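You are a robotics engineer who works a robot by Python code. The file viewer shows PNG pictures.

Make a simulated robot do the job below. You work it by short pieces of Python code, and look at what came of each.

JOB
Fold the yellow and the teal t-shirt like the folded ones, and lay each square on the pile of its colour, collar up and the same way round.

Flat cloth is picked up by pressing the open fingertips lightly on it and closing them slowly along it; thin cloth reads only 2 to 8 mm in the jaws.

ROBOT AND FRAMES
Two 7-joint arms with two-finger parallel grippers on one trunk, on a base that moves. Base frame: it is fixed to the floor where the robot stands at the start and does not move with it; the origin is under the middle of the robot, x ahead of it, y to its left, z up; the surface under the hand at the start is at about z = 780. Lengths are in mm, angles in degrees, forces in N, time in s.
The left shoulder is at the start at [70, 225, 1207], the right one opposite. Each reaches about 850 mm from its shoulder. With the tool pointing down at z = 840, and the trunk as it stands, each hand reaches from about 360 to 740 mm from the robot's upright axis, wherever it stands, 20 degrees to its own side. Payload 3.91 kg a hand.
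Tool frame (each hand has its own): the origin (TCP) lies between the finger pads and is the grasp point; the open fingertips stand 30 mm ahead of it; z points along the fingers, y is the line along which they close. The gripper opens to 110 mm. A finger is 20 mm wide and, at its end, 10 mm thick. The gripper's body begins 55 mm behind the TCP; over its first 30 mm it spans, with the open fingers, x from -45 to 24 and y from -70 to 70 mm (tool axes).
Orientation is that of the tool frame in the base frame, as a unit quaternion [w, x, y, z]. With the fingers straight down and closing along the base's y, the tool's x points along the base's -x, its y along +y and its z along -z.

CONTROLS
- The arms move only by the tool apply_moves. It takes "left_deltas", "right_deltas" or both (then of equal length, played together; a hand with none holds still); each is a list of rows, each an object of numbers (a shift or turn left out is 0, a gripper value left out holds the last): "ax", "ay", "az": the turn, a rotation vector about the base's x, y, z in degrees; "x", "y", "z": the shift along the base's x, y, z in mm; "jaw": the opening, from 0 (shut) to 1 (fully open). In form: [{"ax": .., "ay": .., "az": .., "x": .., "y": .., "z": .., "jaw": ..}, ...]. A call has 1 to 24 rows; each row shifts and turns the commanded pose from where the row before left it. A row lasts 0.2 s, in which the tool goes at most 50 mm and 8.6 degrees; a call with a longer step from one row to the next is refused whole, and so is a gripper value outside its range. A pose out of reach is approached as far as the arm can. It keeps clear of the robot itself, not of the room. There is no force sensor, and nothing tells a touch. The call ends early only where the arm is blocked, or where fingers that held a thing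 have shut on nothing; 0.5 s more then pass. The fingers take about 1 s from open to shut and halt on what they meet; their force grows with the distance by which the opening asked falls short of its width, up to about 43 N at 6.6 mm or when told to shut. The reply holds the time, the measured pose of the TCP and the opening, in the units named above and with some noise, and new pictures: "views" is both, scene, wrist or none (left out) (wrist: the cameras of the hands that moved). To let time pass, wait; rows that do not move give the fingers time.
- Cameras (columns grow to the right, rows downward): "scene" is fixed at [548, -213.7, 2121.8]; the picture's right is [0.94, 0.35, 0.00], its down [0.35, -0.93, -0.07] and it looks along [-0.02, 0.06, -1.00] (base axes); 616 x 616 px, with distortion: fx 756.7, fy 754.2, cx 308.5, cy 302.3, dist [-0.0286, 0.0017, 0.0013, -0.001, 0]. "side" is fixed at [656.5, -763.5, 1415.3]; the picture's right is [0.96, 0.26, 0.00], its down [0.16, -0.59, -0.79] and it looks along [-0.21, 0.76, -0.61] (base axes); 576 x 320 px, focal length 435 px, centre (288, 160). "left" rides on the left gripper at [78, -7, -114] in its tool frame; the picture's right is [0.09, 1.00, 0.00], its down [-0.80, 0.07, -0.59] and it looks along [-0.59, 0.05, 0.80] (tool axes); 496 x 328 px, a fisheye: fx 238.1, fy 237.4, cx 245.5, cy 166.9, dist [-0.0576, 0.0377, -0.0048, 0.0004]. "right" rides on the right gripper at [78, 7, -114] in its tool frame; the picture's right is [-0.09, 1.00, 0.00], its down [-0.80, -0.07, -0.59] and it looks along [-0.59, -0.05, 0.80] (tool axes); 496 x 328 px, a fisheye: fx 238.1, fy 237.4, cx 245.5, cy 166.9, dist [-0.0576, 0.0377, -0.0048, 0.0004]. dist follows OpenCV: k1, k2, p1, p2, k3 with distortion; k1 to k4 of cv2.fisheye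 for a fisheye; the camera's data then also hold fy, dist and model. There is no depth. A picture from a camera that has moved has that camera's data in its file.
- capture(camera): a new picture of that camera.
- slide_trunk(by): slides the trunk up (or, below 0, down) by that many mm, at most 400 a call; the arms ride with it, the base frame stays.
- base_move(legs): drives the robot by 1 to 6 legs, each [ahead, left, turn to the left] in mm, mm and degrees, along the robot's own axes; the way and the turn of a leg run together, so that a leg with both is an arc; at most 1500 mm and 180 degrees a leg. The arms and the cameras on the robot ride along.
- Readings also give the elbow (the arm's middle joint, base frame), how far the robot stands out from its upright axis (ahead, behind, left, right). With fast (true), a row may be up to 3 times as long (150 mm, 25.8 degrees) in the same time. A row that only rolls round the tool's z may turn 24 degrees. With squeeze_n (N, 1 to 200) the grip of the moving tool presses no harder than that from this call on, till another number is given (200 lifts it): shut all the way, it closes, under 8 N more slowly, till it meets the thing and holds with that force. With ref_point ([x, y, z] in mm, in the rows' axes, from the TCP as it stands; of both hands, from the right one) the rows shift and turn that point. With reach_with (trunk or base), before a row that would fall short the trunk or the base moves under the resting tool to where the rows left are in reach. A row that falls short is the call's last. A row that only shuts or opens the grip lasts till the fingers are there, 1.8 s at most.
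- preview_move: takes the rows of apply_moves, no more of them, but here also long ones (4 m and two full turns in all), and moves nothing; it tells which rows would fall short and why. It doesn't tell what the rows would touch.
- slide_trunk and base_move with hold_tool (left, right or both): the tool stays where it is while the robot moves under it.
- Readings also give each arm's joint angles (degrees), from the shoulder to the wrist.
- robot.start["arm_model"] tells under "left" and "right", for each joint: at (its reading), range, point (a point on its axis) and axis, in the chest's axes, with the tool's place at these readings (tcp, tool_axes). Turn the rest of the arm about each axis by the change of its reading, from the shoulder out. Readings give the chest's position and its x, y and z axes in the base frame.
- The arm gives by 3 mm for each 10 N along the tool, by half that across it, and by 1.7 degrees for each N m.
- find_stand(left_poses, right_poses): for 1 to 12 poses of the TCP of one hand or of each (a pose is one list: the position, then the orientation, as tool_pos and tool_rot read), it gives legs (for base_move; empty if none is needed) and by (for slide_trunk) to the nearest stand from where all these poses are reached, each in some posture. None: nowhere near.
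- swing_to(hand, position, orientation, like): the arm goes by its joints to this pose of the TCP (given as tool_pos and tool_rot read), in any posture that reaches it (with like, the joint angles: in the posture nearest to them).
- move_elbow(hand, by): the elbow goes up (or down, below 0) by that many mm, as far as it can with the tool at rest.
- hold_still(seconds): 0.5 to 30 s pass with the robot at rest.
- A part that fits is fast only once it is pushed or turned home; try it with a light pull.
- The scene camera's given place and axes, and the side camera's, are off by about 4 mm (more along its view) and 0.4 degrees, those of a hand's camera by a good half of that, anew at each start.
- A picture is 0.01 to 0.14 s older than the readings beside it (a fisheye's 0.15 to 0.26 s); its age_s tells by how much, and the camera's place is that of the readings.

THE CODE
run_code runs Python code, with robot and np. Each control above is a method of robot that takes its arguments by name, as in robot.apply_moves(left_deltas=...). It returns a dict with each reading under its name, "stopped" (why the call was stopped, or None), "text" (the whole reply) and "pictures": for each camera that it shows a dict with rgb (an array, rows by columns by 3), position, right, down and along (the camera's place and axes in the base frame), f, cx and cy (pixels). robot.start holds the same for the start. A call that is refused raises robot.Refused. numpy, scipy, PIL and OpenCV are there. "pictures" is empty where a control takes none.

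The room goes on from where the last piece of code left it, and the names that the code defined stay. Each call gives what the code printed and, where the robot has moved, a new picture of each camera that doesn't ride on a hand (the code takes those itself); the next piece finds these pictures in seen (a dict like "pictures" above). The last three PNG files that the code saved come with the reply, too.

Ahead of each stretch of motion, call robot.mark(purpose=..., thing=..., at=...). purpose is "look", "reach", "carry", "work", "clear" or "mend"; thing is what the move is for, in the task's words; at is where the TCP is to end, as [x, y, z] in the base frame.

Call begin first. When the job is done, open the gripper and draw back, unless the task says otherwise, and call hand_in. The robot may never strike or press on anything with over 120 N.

Request:
begin()

```text
The code runs in /workdir/runs/start0.
t: 0.0
left_tool_pos: [500.5, 167.8, 1049.0]
left_tool_rot: [-0.001, 0.001, 1.0, 0.0]
left_grip_width: 110.0
left_joint angles: [129.1, 31.1, -124.0, 98.9, -73.2, 30.4, 152.3]
left_elbow: [283.0, 366.0, 1366.0]
right_tool_pos: [455.4, -262.3, 1045.9]
right_tool_rot: [0.0, 0.0, 1.0, 0.0]
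right_grip_width: 110.0
right_joint angles: [-38.1, 134.3, 42.6, 111.1, -72.1, 28.9, 145.4]
right_elbow: [217.0, -430.0, 1370.0]
trunk travel left (down, up): [-702.0, 238.0]
robot x, y, heading: [1.2, -1.7, -0.0]
stands out: [550.0, 260.0, 440.0, 510.0]
chest position: [5.0, -0.6, 1206.6]
chest axes: [[1.0, 0.0, -0.0041], [0.0, 1.0, 0.0005], [0.0041, -0.0005, 1.0]]
at 0 s; pictures: scene, side
```

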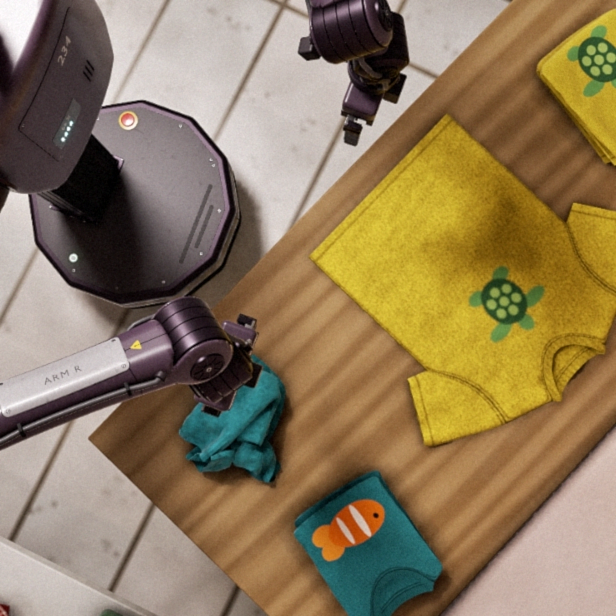

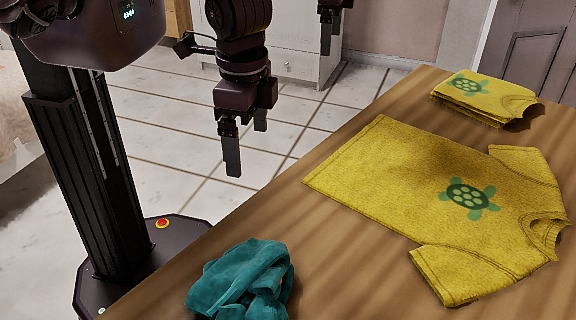

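```python
from PIL import Image
import cv2, json
print(robot.start.keys())
for k,v in robot.start.items():
    if k not in('pictures',): print(k, v)
P={}
for c in ['scene','side','left','right']:
    r=robot.capture(camera=c)
    P[c]=r['pictures'][c]
    print(c,{k:v for k,v in P[c].items() if k!='rgb'})
def save(p,name,s=2):
    im=Image.fromarray(p['rgb'] if isinstance(p,dict) else p)
    im=im.resize((im.width*s,im.height*s),Image.LANCZOS); im.save(name)
save(P['scene'],'scene.png',2)
save(P['side'],'side.png',3)
save(np.vstack([P['left']['rgb'],P['right']['rgb']]),'w.png',2)
```

```text
dict_keys(['stopped', 'text', 't', 'left_tool_pos', 'left_tool_rot', 'left_grip_width', 'left_joint angles', 'left_elbow', 'right_tool_pos', 'right_tool_rot', 'right_grip_width', 'right_joint angles', 'right_elbow', 'trunk travel left (down, up)', 'robot x, y, heading', 'stands out', 'chest position', 'chest axes', 'pictures', 'arm_model'])
stopped None
text t: 0.0
left_tool_pos: [500.5, 167.8, 1049.0]
left_tool_rot: [-0.001, 0.001, 1.0, 0.0]
left_grip_width: 110.0
left_joint angles: [129.1, 31.1, -124.0, 98.9, -73.2, 30.4, 152.3]
left_elbow: [283.0, 366.0, 1366.0]
right_tool_pos: [455.4, -262.3, 1045.9]
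right_tool_rot: [0.0, 0.0, 1.0, 0.0]
right_grip_width: 110.0
right_joint angles: [-38.1, 134.3, 42.6, 111.1, -72.1, 28.9, 145.4]
right_elbow: [217.0, -430.0, 1370.0]
trunk travel left (down, up): [-702.0, 238.0]
robot x, y, heading: [1.2, -1.7, -0.0]
stands out: [550.0, 260.0, 440.0, 510.0]
chest position: [5.0, -0.6, 1206.6]
chest axes: [[1.0, 0.0, -0.0041], [0.0, 1.0, 0.0005], [0.0041, -0.0005, 1.0]]
t 0.0
left_tool_pos [500.5, 167.8, 1049.0]
left_tool_rot [-0.001, 0.001, 1.0, 0.0]
left_grip_width 110.0
left_joint angles [129.1, 31.1, -124.0, 98.9, -73.2, 30.4, 152.3]
left_elbow [283.0, 366.0, 1366.0]
right_tool_pos [455.4, -262.3, 1045.9]
right_tool_rot [0.0, 0.0, 1.0, 0.0]
right_grip_width 110.0
right_joint angles [-38.1, 134.3, 42.6, 111.1, -72.1, 28.9, 145.4]
right_elbow [217.0, -430.0, 1370.0]
trunk travel left (down, up) [-702.0, 238.0]
robot x, y, heading [1.2, -1.7, -0.0]
stands out [550.0, 260.0, 440.0, 510.0]
chest position [5.0, -0.6, 1206.6]
chest axes [[1.0, 0.0, -0.0041], [0.0, 1.0, 0.0005], [0.0041, -0.0005, 1.0]]
arm_model {'left': {'at': [129.13, 31.05, -124.03, 98.92, -73.25, 30.45, 152.31], 'range': [[-66.0, 170.0], [-23.0, 147.0], [-147.0, 147.0], [2.0, 144.0], [-84.0, 84.0], [-115.0, 115.0], [-172.0, 172.0]], 'point': [[65.0, 155.6, 0.4], [65.0, 225.6, 0.4], [124.6, 272.0, 49.2], [277.4, 366.2, 160.1], [456.4, 151.4, 100.9], [490.5, 169.0, 36.5], [490.9, 168.9, -18.5]], 'axis': [[0.0, -1.0, 0.0005], [-0.6343, 0.0004, 0.7731], [-0.6623, -0.5161, -0.5432], [0.3025, 0.4791, -0.824], [-0.7606, -0.3997, -0.5116], [-0.4629, 0.8864, -0.0043], [-0.007, 0.0012, 1.0]], 'slides': [False, False, False, False, False, False, False], 'tcp': [491.8, 168.7, -153.5], 'tool_axes': [[-1.0, 0.0021, -0.007], [0.0021, 1.0, -0.0012], [0.007, -0.0012, -1.0]]}, 'right': {'at':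 [-38.15, 134.27, 42.59, 111.14, -72.13, 28.86, 145.35], 'range': [[-66.0, 170.0], [-23.0, 147.0], [-147.0, 147.0], [2.0, 144.0], [-84.0, 84.0], [-115.0, 115.0], [-172.0, 172.0]], 'point': [[65.0, -154.4, 0.5], [65.0, -224.4, 0.6], [103.6, -288.9, 50.2], [211.3, -429.7, 164.5], [415.1, -240.5, 98.9], [445.4, -261.2, 33.5], [445.8, -261.2, -21.5]], 'axis': [[0.0, -1.0, 0.0005], [-0.789, 0.0003, 0.6144], [0.4289, -0.7158, 0.5511], [-0.21, 0.5143, 0.8315], [0.7169, -0.4972, 0.4886], [0.5683, 0.8228, 0.0035], [0.0076, -0.001, -1.0]], 'slides': [False, False, False, False, False, False, False], 'tcp': [446.8, -261.4, -156.5], 'tool_axes': [[-1.0, -0.0003, -0.0076], [-0.0003, 1.0, -0.001], [0.0076, -0.001, -1.0]]}}
scene {'position': array([ 548. , -213.7, 2121.8]), 'right': array([0.9366, 0.3505, 0.    ]), 'down': array([ 0.3497, -0.9344, -0.0686]), 'along': array([-0.024 ,  0.0642, -0.9976]), 'f': 756.7, 'cx': 308.5, 'cy': 302.3, 'fy': 754.2, 'dist': array([-0.0286,  0.0017,  0.0013, -0.001 ,  0.    ]), 'model': 'radial', 'age_s': 0.11}
side {'position': array([ 656.5, -763.5, 1415.3]), 'right': array([0.9643, 0.2649, 0.    ]), 'down': array([ 0.1622, -0.5905, -0.7906]), 'along': array([-0.2094,  0.7624, -0.6123]), 'f': 435.3, 'cx': 288.0, 'cy': 160.0, 'age_s': 0.078}
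left {'position': array([ 423.3,  161.4, 1162.7]), 'right': array([-8.610e-02,  9.963e-01,  1.000e-04]), 'down': array([0.8017, 0.0693, 0.5938]), 'along': array([ 0.5916,  0.0512, -0.8047]), 'f': 238.1, 'cx': 245.5, 'cy': 166.9, 'fy': 237.4, 'dist': array([-0.0576,  0.0377, -0.0048,  0.0004]), 'model': 'fisheye', 'age_s': 0.219}
right {'position': array([ 378.1, -255.4, 1159.9]), 'right': array([8.740e-02, 9.962e-01, 5.000e-04]), 'down': array([ 0.801 , -0.0704,  0.5945]), 'along': array([ 0.5923, -0.0516, -0.8041]), 'f': 238.1, 'cx': 245.5, 'cy': 166.9, 'fy': 237.4, 'dist': array([-0.0576,  0.0377, -0.0048,  0.0004]), 'model': 'fisheye', 'age_s': 0.18}
at 0 s; pictures: scene.png, side.png, w.png
```

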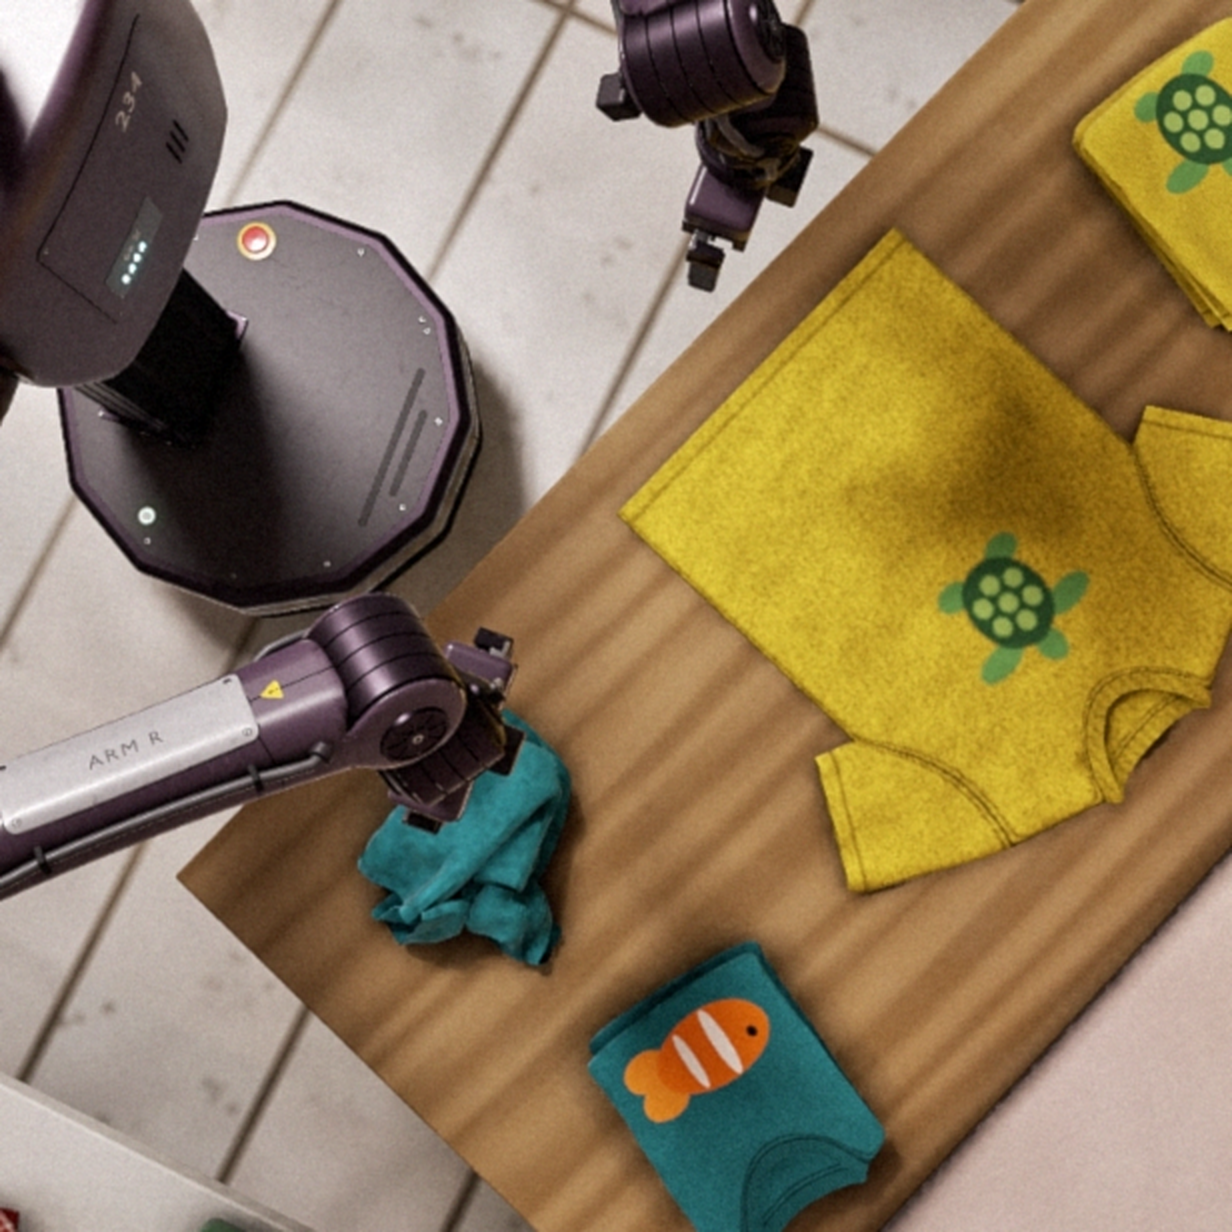

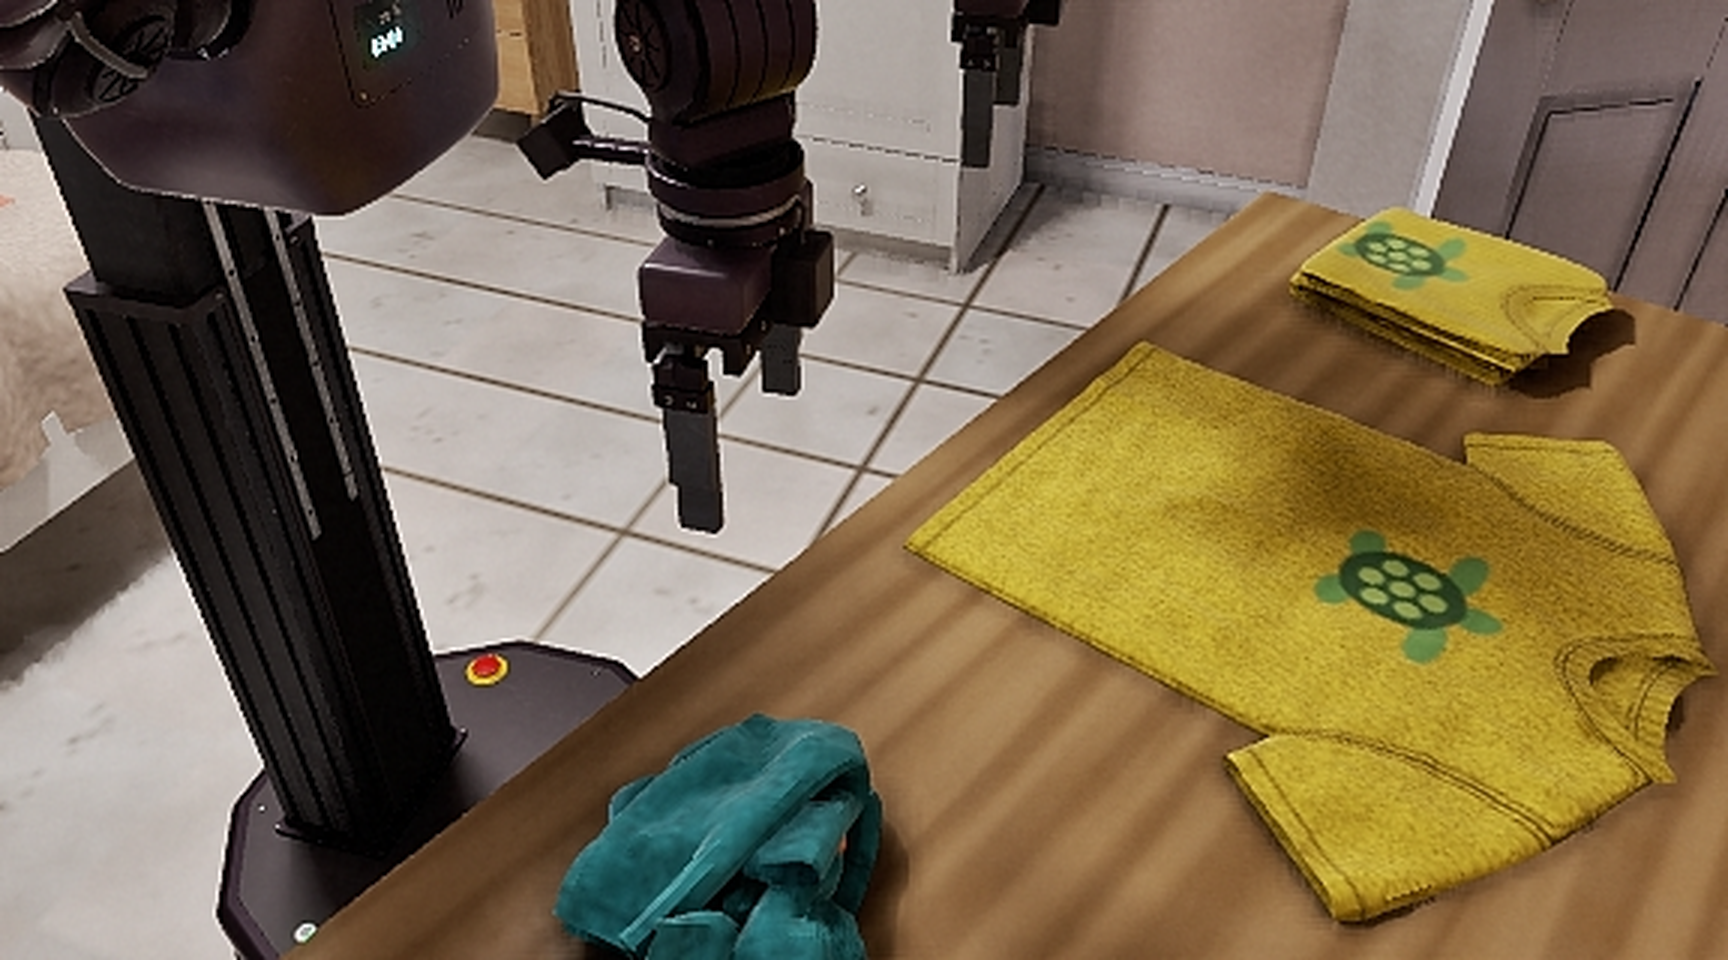

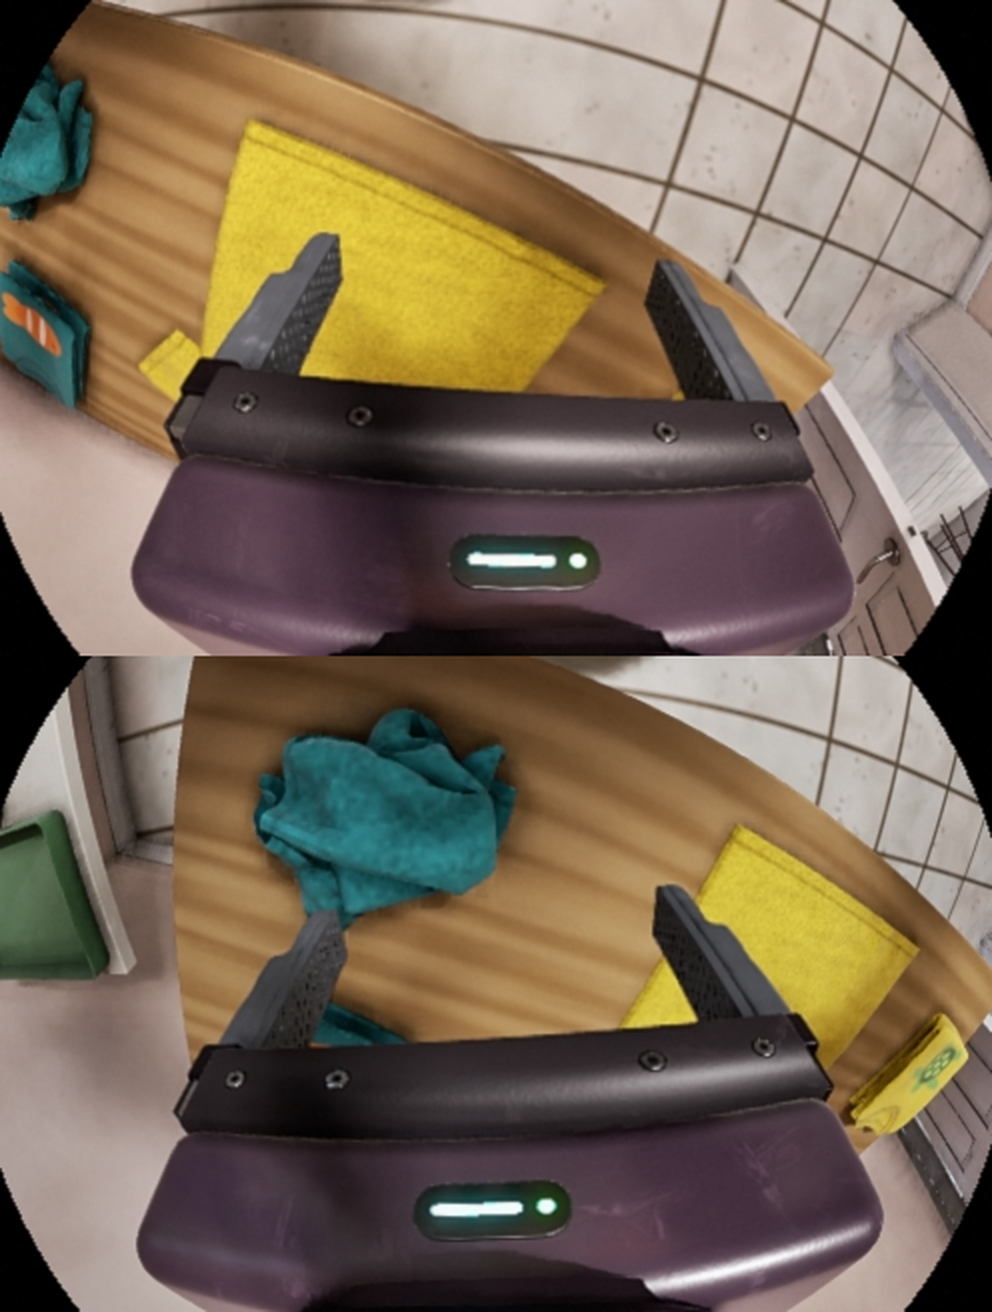

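```python
from scipy.spatial.transform import Rotation as Rot
def proj(p,X):
    X=np.asarray(X,float); sh=X.shape[:-1]; X=X.reshape(-1,3)-p['position']
    x=X@p['right']; y=X@p['down']; z=X@p['along']
    fy=p.get('fy',p['f']); m=p.get('model')
    if m=='fisheye':
        r=np.hypot(x,y)+1e-9; th=np.arctan2(r,z); k=p['dist']
        td=th*(1+k[0]*th**2+k[1]*th**4+k[2]*th**6+k[3]*th**8)
        a=x/r*td; b=y/r*td
        a[th>1.5]=1e4
    else:
        a=x/z; b=y/z
        if m=='radial':
            k1,k2,p1,p2,k3=p['dist']; r2=a*a+b*b; g=1+k1*r2+k2*r2**2+k3*r2**3
            a,b=a*g+2*p1*a*b+p2*(r2+2*a*a), b*g+p1*(r2+2*b*b)+2*p2*a*b
        a[z<=0]=1e4
    return np.stack([a*p['f']+p['cx'],b*fy+p['cy']],-1).reshape(*sh,2)
def ray(p,uv):
    fy=p.get('fy',p['f']); m=p.get('model')
    K=np.array([[p['f'],0,p['cx']],[0,fy,p['cy']],[0,0,1.]])
    q=np.array(uv,float).reshape(1,1,2)
    if m=='fisheye':
        a=(uv[0]-p['cx'])/p['f']; b=(uv[1]-p['cy'])/fy; td=np.hypot(a,b)+1e-9; th=td;k=p['dist']
        for _ in range(30):
            th=td/(1+k[0]*th**2+k[1]*th**4+k[2]*th**6+k[3]*th**8)
        d=np.sin(th)*(a/td*p['right']+b/td*p['down'])+np.cos(th)*p['along']
        return d/np.linalg.norm(d)
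    elif m=='radial': a,b=cv2.undistortPoints(q,K,np.array(p['dist']))[0,0]
    else: a=(uv[0]-p['cx'])/p['f']; b=(uv[1]-p['cy'])/fy
    d=a*p['right']+b*p['down']+p['along']; return d/np.linalg.norm(d)
def unp(p,uv,z=780):
    d=ray(p,uv); return p['position']+d*(z-p['position'][2])/d[2]
def tri(obs):
    A=np.zeros((3,3));b=np.zeros(3)
    for p,uv in obs:
        d=ray(p,uv); M=np.eye(3)-np.outer(d,d); A+=M; b+=M@p['position']
    X=np.linalg.solve(A,b)
    return X,[np.round(proj(p,X)-uv,1) for p,uv in obs]
S=P['scene'];D=P['side']
pts={'hemR':((619/2,514/2),(905/3,547/3)),'hemL':((895/2,228/2),(1143/3,342/3)),'slvR_low':((815/2,757/2),(1226/3,757/3)),'slvR_up':((852/2,892/2),(1338/3,921/3)),'slvL_low':((1146/2,406/2),(1465/3,435/3)),'turtle':((1008/2,602/2),(1402/3,589/3)),'pileturtle':((1202/2,119/2),(1399/3,256/3)),'pilecorner':((1076/2,132/2),(1293/3,272/3))}
for k,(a,b) in pts.items():
    a=np.array(a)-.25;b=np.array(b)-.33
    print(k,*tri([(S,a),(D,b)]),unp(S,a).round())
for uv in [(177,877),(1025,0),(600,438),(537,1231),(885,1231),(1231,855)]:
    print(uv,unp(S,np.array(uv)/2).round())
for uv in [(1270,193),(1727,325)]:
    print(uv,unp(D,np.array(uv)/3).round())
```

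```text
hemR [489.96380935 -50.90679965 787.53401372] [array([0.8, 0.1]), array([-0.6, -0.1])] [488. -50. 780.]
hemL [630.81039062 279.8617403  790.2118534 ] [array([0.3, 0.1]), array([-0.1, -0. ])] [631. 284. 780.]
slvR_low [ 727.61620458 -192.62554062  788.99633126] [array([1.3, 0.5]), array([-1.3, -0.2])] [ 726. -193.  780.]
slvR_up [ 795.93406268 -292.01064562  787.04614574] [array([-0.1, -0. ]), array([0.2, 0. ])] [ 798. -292.  780.]
slvL_low [898.67323579 206.21367953 788.65598961] [array([1.2, 0.5]), array([-0.9, -0.1])] [899. 209. 780.]
turtle [840.1513202   -4.19679239 789.46014973] [array([0.9, 0.4]), array([-0.7, -0.1])] [841.  -3. 780.]
pileturtle [853.67363387 463.2373711  814.57985761] [array([0.5, 0.2]), array([-0.3, -0. ])] [861. 481. 780.]
pilecorner [754.46885071 414.20599934 808.67889672] [array([1.6, 0.4]), array([-1., -0.])] [756. 428. 780.]
(177, 877) [ 238. -489.  780.]
(1025, 0) [672. 530. 780.]
(600, 438) [449.   8. 780.]
(537, 1231) [ 642. -663.  780.]
(885, 1231) [ 926. -558.  780.]
(1231, 855) [1102. -145.  780.]
(1270, 193) [736. 648. 780.]
(1727, 325) [1157.  471.  780.]
at 0 s; pictures: none, as the robot has not moved
```

```python
from PIL import ImageDraw
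TH=np.radians(-23.07)
U=np.array([np.cos(TH),np.sin(TH),0]);V=np.array([-np.sin(TH),np.cos(TH),0]);Z=np.array([0,0,1.])
def T2B(u,v,z): return u*U+v*V+z*Z
def B2T(X): X=np.asarray(X,float); return np.array([X@U,X@V,X[2]])
def ortho(p,z=786,ur=(380,1100),vr=(-400,920),s=1.0,grid=50,name=None,marks=()):
    us=np.arange(ur[1],ur[0],-1/s); vs=np.arange(vr[1],vr[0],-1/s)
    vv,uu=np.meshgrid(vs,us)
    X=uu[...,None]*U+vv[...,None]*V+z*Z
    uv=proj(p,X).astype(np.float32)
    im=cv2.remap(p['rgb'],uv[...,0],uv[...,1],cv2.INTER_CUBIC)
    if grid:
        I=Image.fromarray(im); d=ImageDraw.Draw(I,'RGBA')
        for u in range(int(np.ceil(ur[0]/grid)*grid),int(ur[1]),grid):
            y=(ur[1]-u)*s; d.line([(0,y),(I.width,y)],fill=(255,255,255,60)); d.text((2,y-10),str(u),fill=(255,255,255,255))
        for v in range(int(np.ceil(vr[0]/grid)*grid),int(vr[1]),grid):
            x=(vr[1]-v)*s; d.line([(x,0),(x,I.height)],fill=(255,255,255,60)); d.text((x+2,2),str(v),fill=(255,255,255,255))
        for m in marks:
            x=(vr[1]-m[1])*s;y=(ur[1]-m[0])*s; d.ellipse([x-3,y-3,x+3,y+3],outline=(255,0,0,255))
        im=np.array(I)
    if name: Image.fromarray(im).save(name)
    return im
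ortho(S,788,s=1.3,name='o1.png'); ortho(D,812,ur=(480,900),vr=(550,950),s=2.5,name='o2.png'); ortho(S,812,ur=(680,1100),vr=(-400,0),s=2.5,name='o3.png');
```

```text
at 0 s; pictures: o1.png, o2.png, o3.png
```

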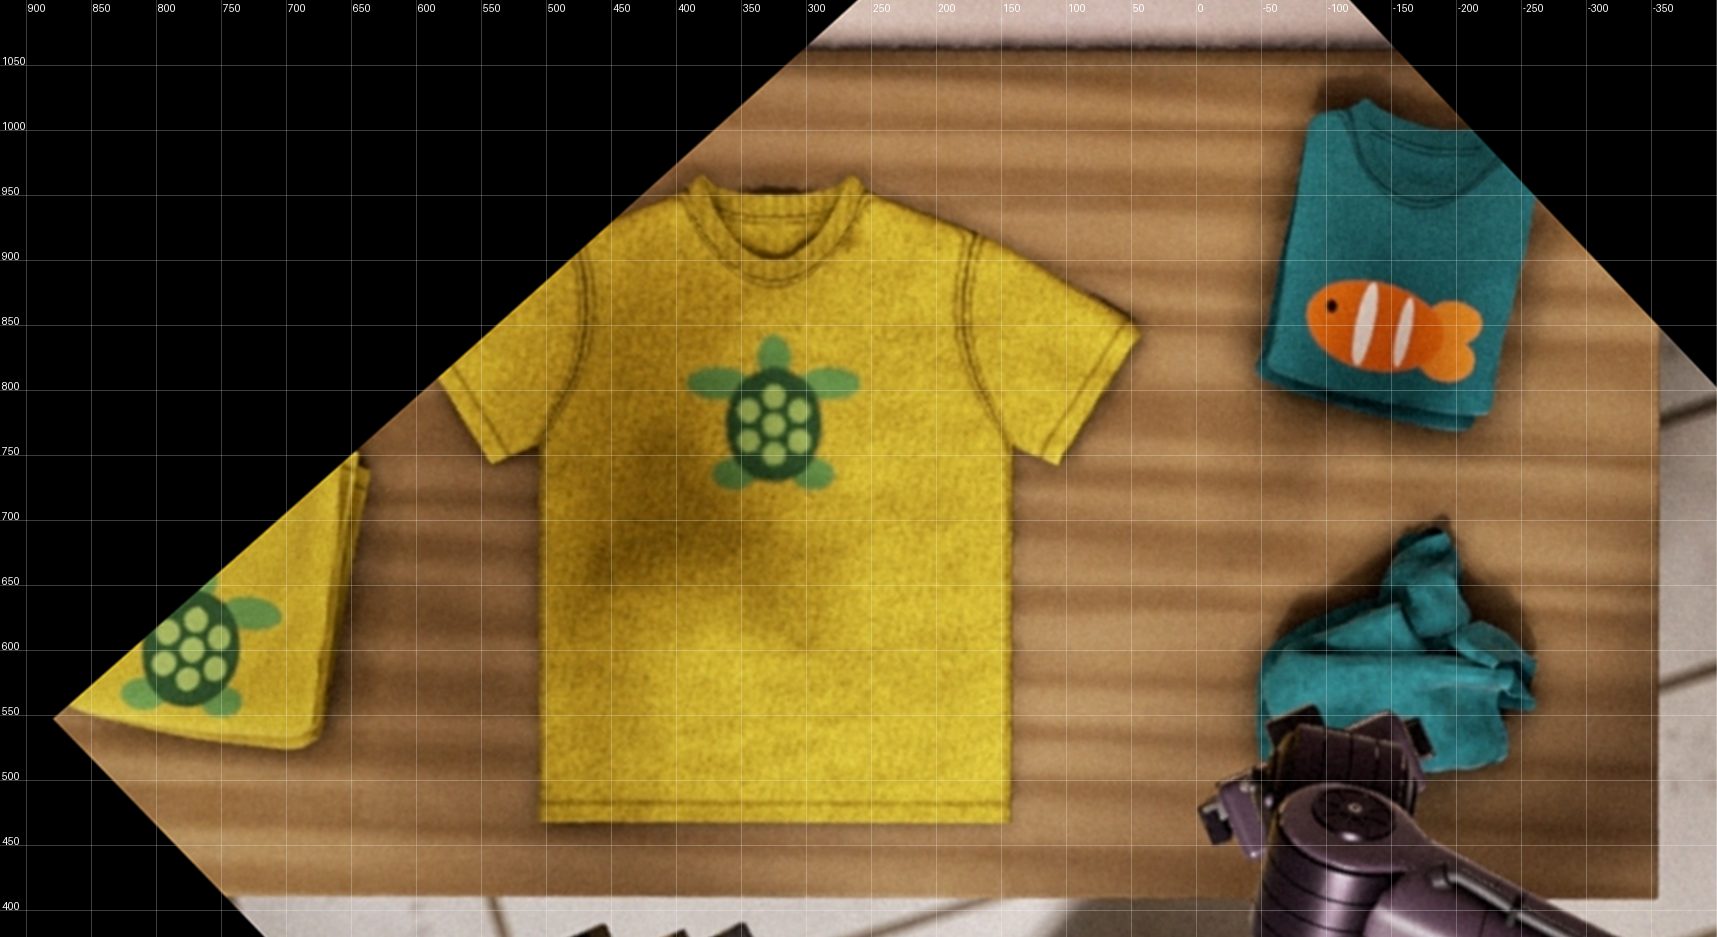

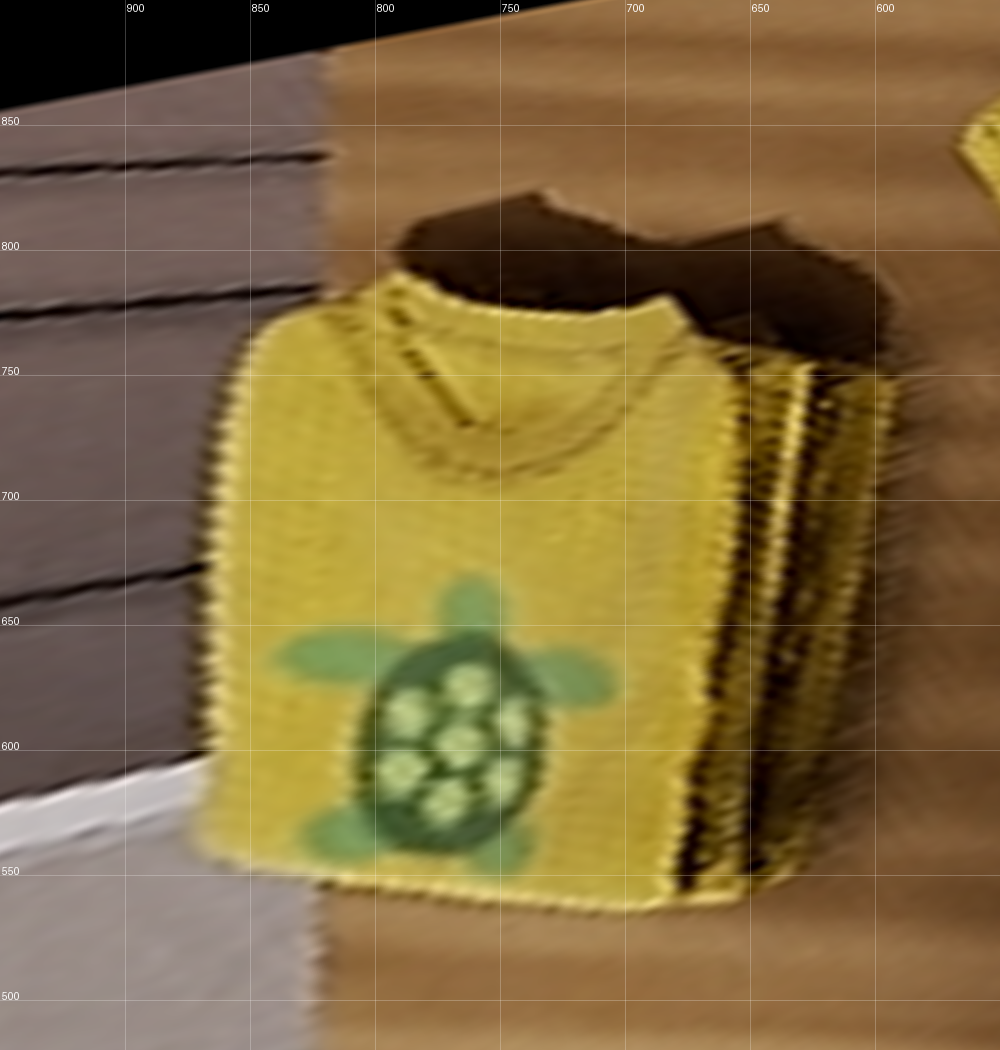

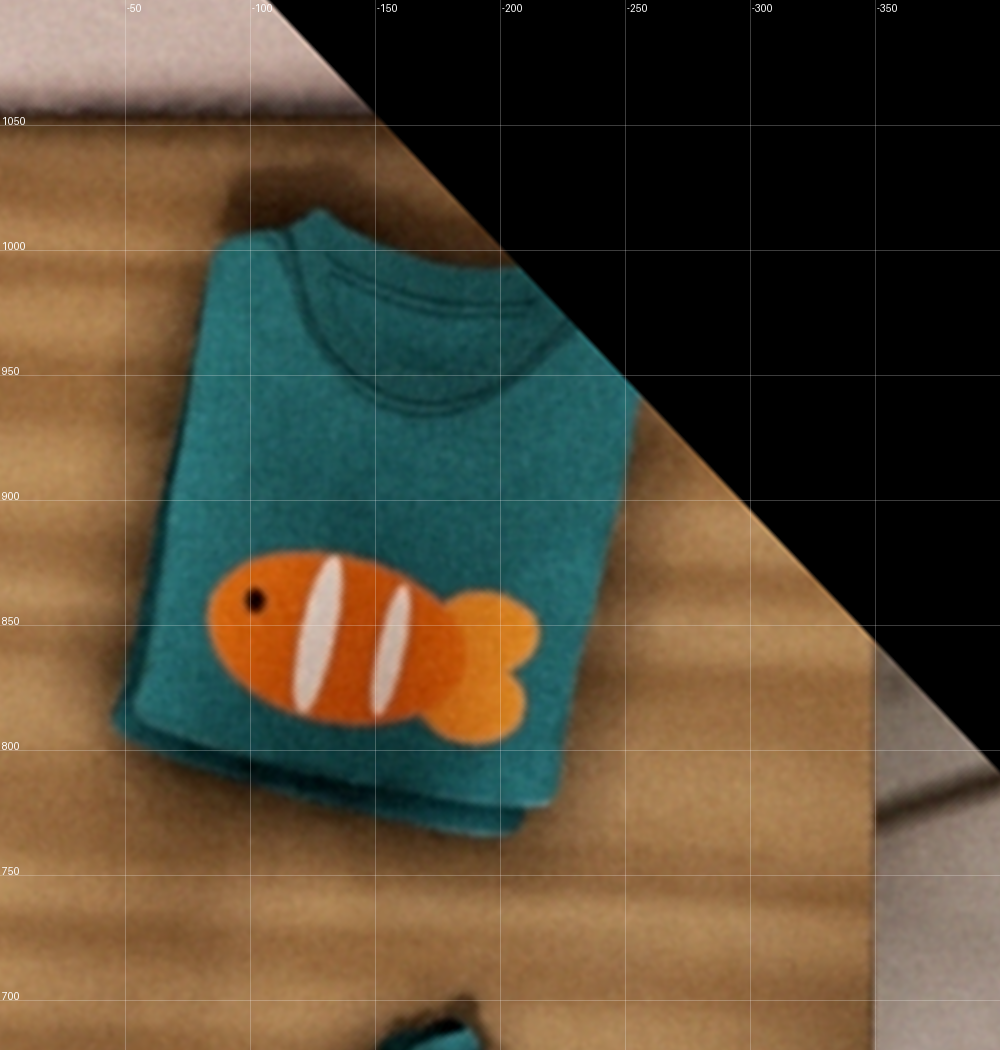

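```python
import time
t0=time.time()
r=robot.preview_move(right_deltas=[dict(x=300,y=0,z=-236)])
print(r, time.time()-t0)
r=robot.preview_move(right_deltas=[dict(x=-200,y=0,z=-236)])
print(r['text'])
r=robot.preview_move(right_deltas=[dict(x=100,y=0,z=-236),dict(az=90),dict(az=-180)])
print(r['text'])
# column / chest
print(tri([(S,np.array([245,322])/2),(D,np.array([463,735])/3)]))
print(tri([(S,np.array([256,241])/2),(D,np.array([486,668])/3)]))
print(tri([(S,np.array([133,263])/2),(D,np.array([386,42])/3)]))
print(robot.find_stand(left_poses=[list(T2B(930,480,810))+[0,0,1,0]],right_poses=[list(T2B(930,170,810))+[0,0,1,0]]))
```

```text
{'stopped': None, 'text': 'right hand would fall short: row 1 (row 1: joint 1, 2 at its end (1 is at the shoulder); short by 234.0 mm and 0.0 degrees; no clear posture reaches the last pose from here; it does with the base 100.0 mm ahead and 0.0 to the left and the trunk moved by -150.0; with reach_with the robot looks for a place from which the rows are in reach)', 'right hand would fall short': 'row 1 (row 1: joint 1, 2 at its end (1 is at the shoulder); short by 234.0 mm and 0.0 degrees; no clear posture reaches the last pose from here; it does with the base 100.0 mm ahead and 0.0 to the left and the trunk moved by -150.0; with reach_with the robot looks for a place from which the rows are in reach)', 'pictures': {}} 0.18369626998901367
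every row is in reach
right hand would fall short: row 1, 2, 3 (row 1: joint 1, 2 at its end (1 is at the shoulder); short by 66.0 mm and 0.0 degrees; another posture of the arm reaches the last pose; with reach_with the robot looks for a place from which the rows are in reach)
(array([-49.33691572,  74.90819654, 278.0179599 ]), [array([ 1.2, -0.1]), array([-0.9, -0. ])])
(array([-73.95998855, 175.19516338, 279.72879139]), [array([ 1.2, -0. ]), array([-0.8, -0. ])])
(array([ 140.89885256,  -45.99251725, 1127.02315757]), [array([ 2. , -0.2]), array([-1.4, -0.3])])
{'stopped': None, 'text': 'legs: [[450.0, 0.0, 0.0], [0.0, 0.0, -15.0]]\nby: 0.0', 'legs': [[450.0, 0.0, 0.0], [0.0, 0.0, -15.0]], 'by': 0.0, 'pictures': {}}
at 0 s; pictures: scene, side
```

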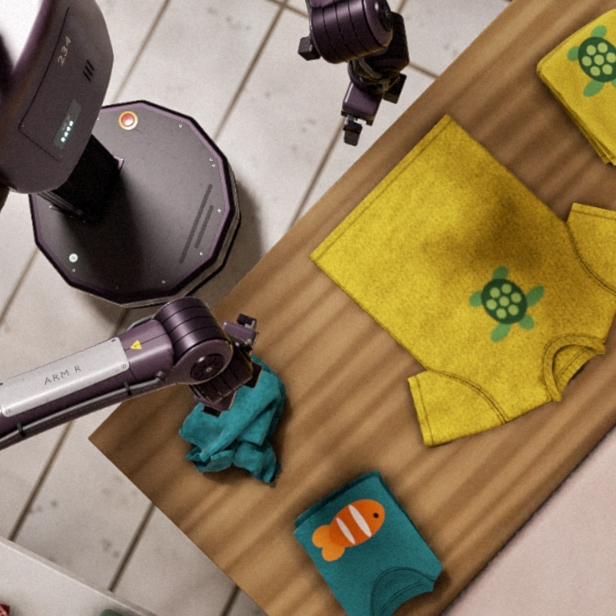

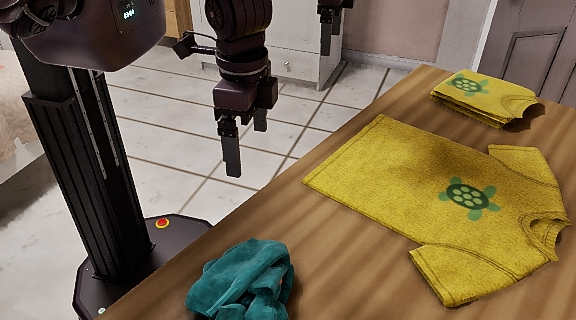

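```python
from scipy.optimize import least_squares
AM=robot.start['arm_model']
def rodr(a,t):
    K=np.array([[0,-a[2],a[1]],[a[2],0,-a[0]],[-a[1],a[0],0]]); return np.eye(3)+np.sin(t)*K+(1-np.cos(t))*K@K
MD={h:dict(at=np.array(AM[h]['at']),pt=np.array(AM[h]['point']),ax=np.array([np.array(a)/np.linalg.norm(a) for a in AM[h]['axis']]),tcp=np.array(AM[h]['tcp']),R=np.array(AM[h]['tool_axes']).T,rg=np.array(AM[h]['range'])) for h in('left','right')}
def fk(h,q,full=False):
    m=MD[h]; R=np.eye(3); t=np.zeros(3); pts=[];axs=[]
    for i in range(7):
        pts.append(R@m['pt'][i]+t); axs.append(R@m['ax'][i])
        Ri=rodr(m['ax'][i],np.radians(q[i]-m['at'][i])); ti=m['pt'][i]-Ri@m['pt'][i]
        t=R@ti+t; R=R@Ri
    if full: return R@m['tcp']+t,R@m['R'],np.array(pts),np.array(axs)
    return R@m['tcp']+t,R@m['R']
for h in MD:
    p,R,pts,axs=fk(h,np.zeros(7),True); print(h,p.round(),R.round(2),pts.round(),axs.round(2),sep='\n')
def ik(h,p,R,q0,it=60,margin=3):
    m=MD[h]; q=np.array(q0,float); lo=m['rg'][:,0]+margin; hi=m['rg'][:,1]-margin
    for _ in range(it):
        pp,RR,pts,axs=fk(h,q,True)
        e=np.r_[p-pp,200*Rot.from_matrix(R@RR.T).as_rotvec()]
        if np.linalg.norm(e)<0.3: break
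        J=np.vstack([np.cross(axs,pp-pts).T,200*axs.T])
        free=np.ones(7,bool)
        for k in range(3):
            Jf=J*free; dq=Jf.T@np.linalg.solve(Jf@Jf.T+100*np.eye(6),e)
            bad=((q<=lo)&(dq<0))|((q>=hi)&(dq>0))
            if not bad.any(): break
            free&=~bad
        dq=np.degrees(dq); s=max(1,np.abs(dq).max()/20)
        q=np.clip(q+dq/s,lo,hi)
    return q,np.linalg.norm(e)
RD=np.diag([-1.,1,-1])
rng=np.random.default_rng(0)
def allik(h,p,R,n=30):
    out=[]
    for _ in range(n):
        q,e=ik(h,p,R,rng.uniform(MD[h]['rg'][:,0],MD[h]['rg'][:,1]))
        if e<1: out.append(q)
    return out
for h,sg in(('right',-1),('left',1)):
  for x in (400,550,620):
    print(h,x)
    for q in allik(h,np.array([x,sg*180,810-1207.]),RD,20)[:6]: print('  ',q.round(),fk(h,q,True)[2][3].round())
```

```text
left
[  68.  225. -850.]
[[-1.  0.  0.]
 [ 0.  1. -0.]
 [-0. -0. -1.]]
[[  65.  156.    0.]
 [  65.  226.    0.]
 [  65.  226.  -90.]
 [  86.  225. -300.]
 [  67.  225. -585.]
 [  68.  225. -660.]
 [  68.  225. -715.]]
[[ 0. -1.  0.]
 [ 1.  0.  0.]
 [-0.  0.  1.]
 [-0. -1.  0.]
 [ 1. -0.  0.]
 [-0. -1.  0.]
 [-0.  0.  1.]]
right
[  69. -225. -849.]
[[-1. -0.  0.]
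 [-0.  1. -0.]
 [-0. -0. -1.]]
[[  65. -154.    0.]
 [  65. -224.    1.]
 [  65. -224.  -89.]
 [  86. -224. -299.]
 [  68. -225. -584.]
 [  68. -225. -659.]
 [  68. -225. -714.]]
[[ 0. -1.  0.]
 [-1. -0. -0.]
 [ 0. -0. -1.]
 [ 0. -1.  0.]
 [-1. -0. -0.]
 [ 0. -1.  0.]
 [ 0. -0. -1.]]
right 400
   [   2.   17.  -28.  111.   48. -112.  -18.] [  94. -304. -288.]
   [ 104.   35. -136.  111.  -51.   -2.  161.] [ 315. -384.   49.]
right 550
   [  33.  -11.   23.   66.  -80. -112.   65.] [ 243. -173. -236.]
   [  23.   -5.    2.   80.  -22. -104.   21.] [ 199. -201. -267.]
   [  93.   24. -124.   73.  -59.   12.  141.] [ 346. -331.    4.]
   [  23.    1.  -13.   80.   24. -104.  -12.] [ 202. -224. -267.]
right 620
   [  80.   12. -102.   35.  -74.    6.  115.] [ 358. -266.  -55.]
   [  80.   12. -102.   35.  -74.    6.  116.] [ 358. -266.  -55.]
   [ 40.  -4. -10.  54.  40. -95. -29.] [ 274. -197. -214.]
   [  82.   12. -108.   37.  -71.   11.  119.] [ 359. -266.  -48.]
   [  84.   11. -114.   39.  -69.   15.  122.] [ 360. -265.  -40.]
   [ 37.  -2.  -1.  59. -15. -96.  17.] [ 263. -211. -225.]
left 400
   [  -5.  -13.    7.  112.  -37. -110.   27.] [  63.  162. -293.]
   [   1.   15.  -25.  112.   43. -111.  -15.] [  87.  297. -291.]
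   [  -6.    2.   -9.  114.    4. -108.    5.] [  56.  234. -300.]
   [  -3.   10.  -19.  113.   28. -109.   -7.] [  71.  274. -296.]
   [ 105.   33. -138.  111.  -49.   -1.  162.] [317. 379.  55.]
   [  -6.   -3.   -3.  114.  -11. -108.   14.] [  54.  208. -300.]
left 550
   [  27.   -8.   13.   74.  -55. -106.   46.] [ 219.  186. -255.]
   [  34.    5.  -31.   67.   78. -111.  -52.] [ 247.  243. -238.]
   [  24.    1.  -15.   79.   31. -104.  -17.] [ 206.  227. -265.]
   [ 76.  28. -93.  67. -76.  -7. 128.] [331. 350. -64.]
   [ 71.  28. -83.  65. -81. -14. 125.] [325. 350. -86.]
   [  23.   -0.  -10.   80.   17. -103.   -7.] [ 200.  222. -268.]
left 620
   [ 38.  -2.   1.  57. -23. -96.  24.] [ 266.  214. -223.]
   [ 44.   0.   4.  47. -56. -93.  53.] [ 290.  227. -200.]
   [  94.  -17.  144.   51.   47.   34. -136.] [356. 149.   7.]
   [ 39.  -2.   2.  56. -31. -96.  30.] [ 270.  216. -220.]
   [ 42.  -1.   4.  51. -46. -95.  44.] [ 281.  221. -209.]
   [ 37.  -3.  -7.  58.  17. -96.  -9.] [ 263.  206. -225.]
at 0 s; pictures: none, as the robot has not moved
```

```python
save(P['left'],'w.png',3)
ortho(P['left'],0,ur=(-100,800),vr=(-700,1300),s=0.7,grid=100,name='o1.png')
def tool(phi,lean=0,leandir=0):
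    # phi: side of the hand camera (deg, table axes); fingers lean by `lean` toward leandir
    a=np.radians(phi); x=np.cos(a)*U+np.sin(a)*V; z=-Z; R=np.stack([x,np.cross(z,x),z],1)
    b=np.radians(leandir); d=np.cos(b)*U+np.sin(b)*V
    return rodr(np.cross(-Z,d),np.radians(lean))@R
def chest_of(st):
    u,v,hd,dz=st; a=TH+np.radians(hd); Rc=rodr(Z,a); return T2B(u,v,1206.6+dz)+Rc@np.array([4,0,0.]),Rc
def follow(h,st,poses,q0,n=4,verbose=True):
    c,Rc=chest_of(st); q=np.array(q0,float); out=[];prev=None
    for p,R in poses:
        p=T2B(*p)
        if prev is not None:
            for t in np.linspace(0,1,n+1)[1:-1]:
                Rm=Rot.from_rotvec(Rot.from_matrix(R@prev[1].T).as_rotvec()*t).as_matrix()@prev[1]
                q,e=ik(h,Rc.T@(prev[0]+(p-prev[0])*t-c),Rc.T@Rm,q)
        q,e=ik(h,Rc.T@(p-c),Rc.T@R,q); prev=(p,R)
        pts=fk(h,q,True)[2]
        out.append((q,e,B2T(Rc@pts[3]+c)))
        if verbose: print(h,B2T(p).round(),q.round(),round(e,1),'elbow',out[-1][2].round())
    return out
QN=np.array([110,30,-125,80,-65,15,100.])
st=(235,325,0,0)
follow('left',st,[((895,465,870),tool(90)),((895,465,808),tool(90)),((880,465,950),tool(90,15)),((900,465,1150),tool(90,45)),((980,465,1270),tool(90,70)),((900,465,1190),tool(90,60)),((720,465,1010),tool(90,45)),((530,465,830),tool(90,35))],QN);
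```

```text
left [895. 465. 870.] [  94.   -3. -144.   34.  -56.   45.   49.] 0.2 elbow [ 604.  525. 1211.]
left [895. 465. 808.] [  81.   -7. -144.   18.  -56.   44.   44.] 3.4 elbow [ 595.  503. 1148.]
left [880. 465. 950.] [  99.   21. -108.   66.  -70.    3.   47.] 0.0 elbow [ 588.  639. 1248.]
left [ 900.  465. 1150.] [ 116.   32. -102.   88.  -67.  -15.   54.] 0.0 elbow [ 542.  694. 1321.]
left [ 980.  465. 1270.] [ 120.   30. -104.   78.  -48.  -27.   43.] 0.0 elbow [ 540.  683. 1337.]
left [ 900.  465. 1190.] [ 118.   37. -103.   97.  -60.  -28.   55.] 0.0 elbow [ 526.  716. 1323.]
left [ 720.  465. 1010.] [ 109.   44. -109.  130.  -73.  -37.   84.] 0.0 elbow [ 523.  744. 1278.]
left [530. 465. 830.] [  93.    5. -140.  137.  -81.  -59.  142.] 0.2 elbow [ 604.  565. 1210.]
at 0 s; pictures: w.png, o1.png
```

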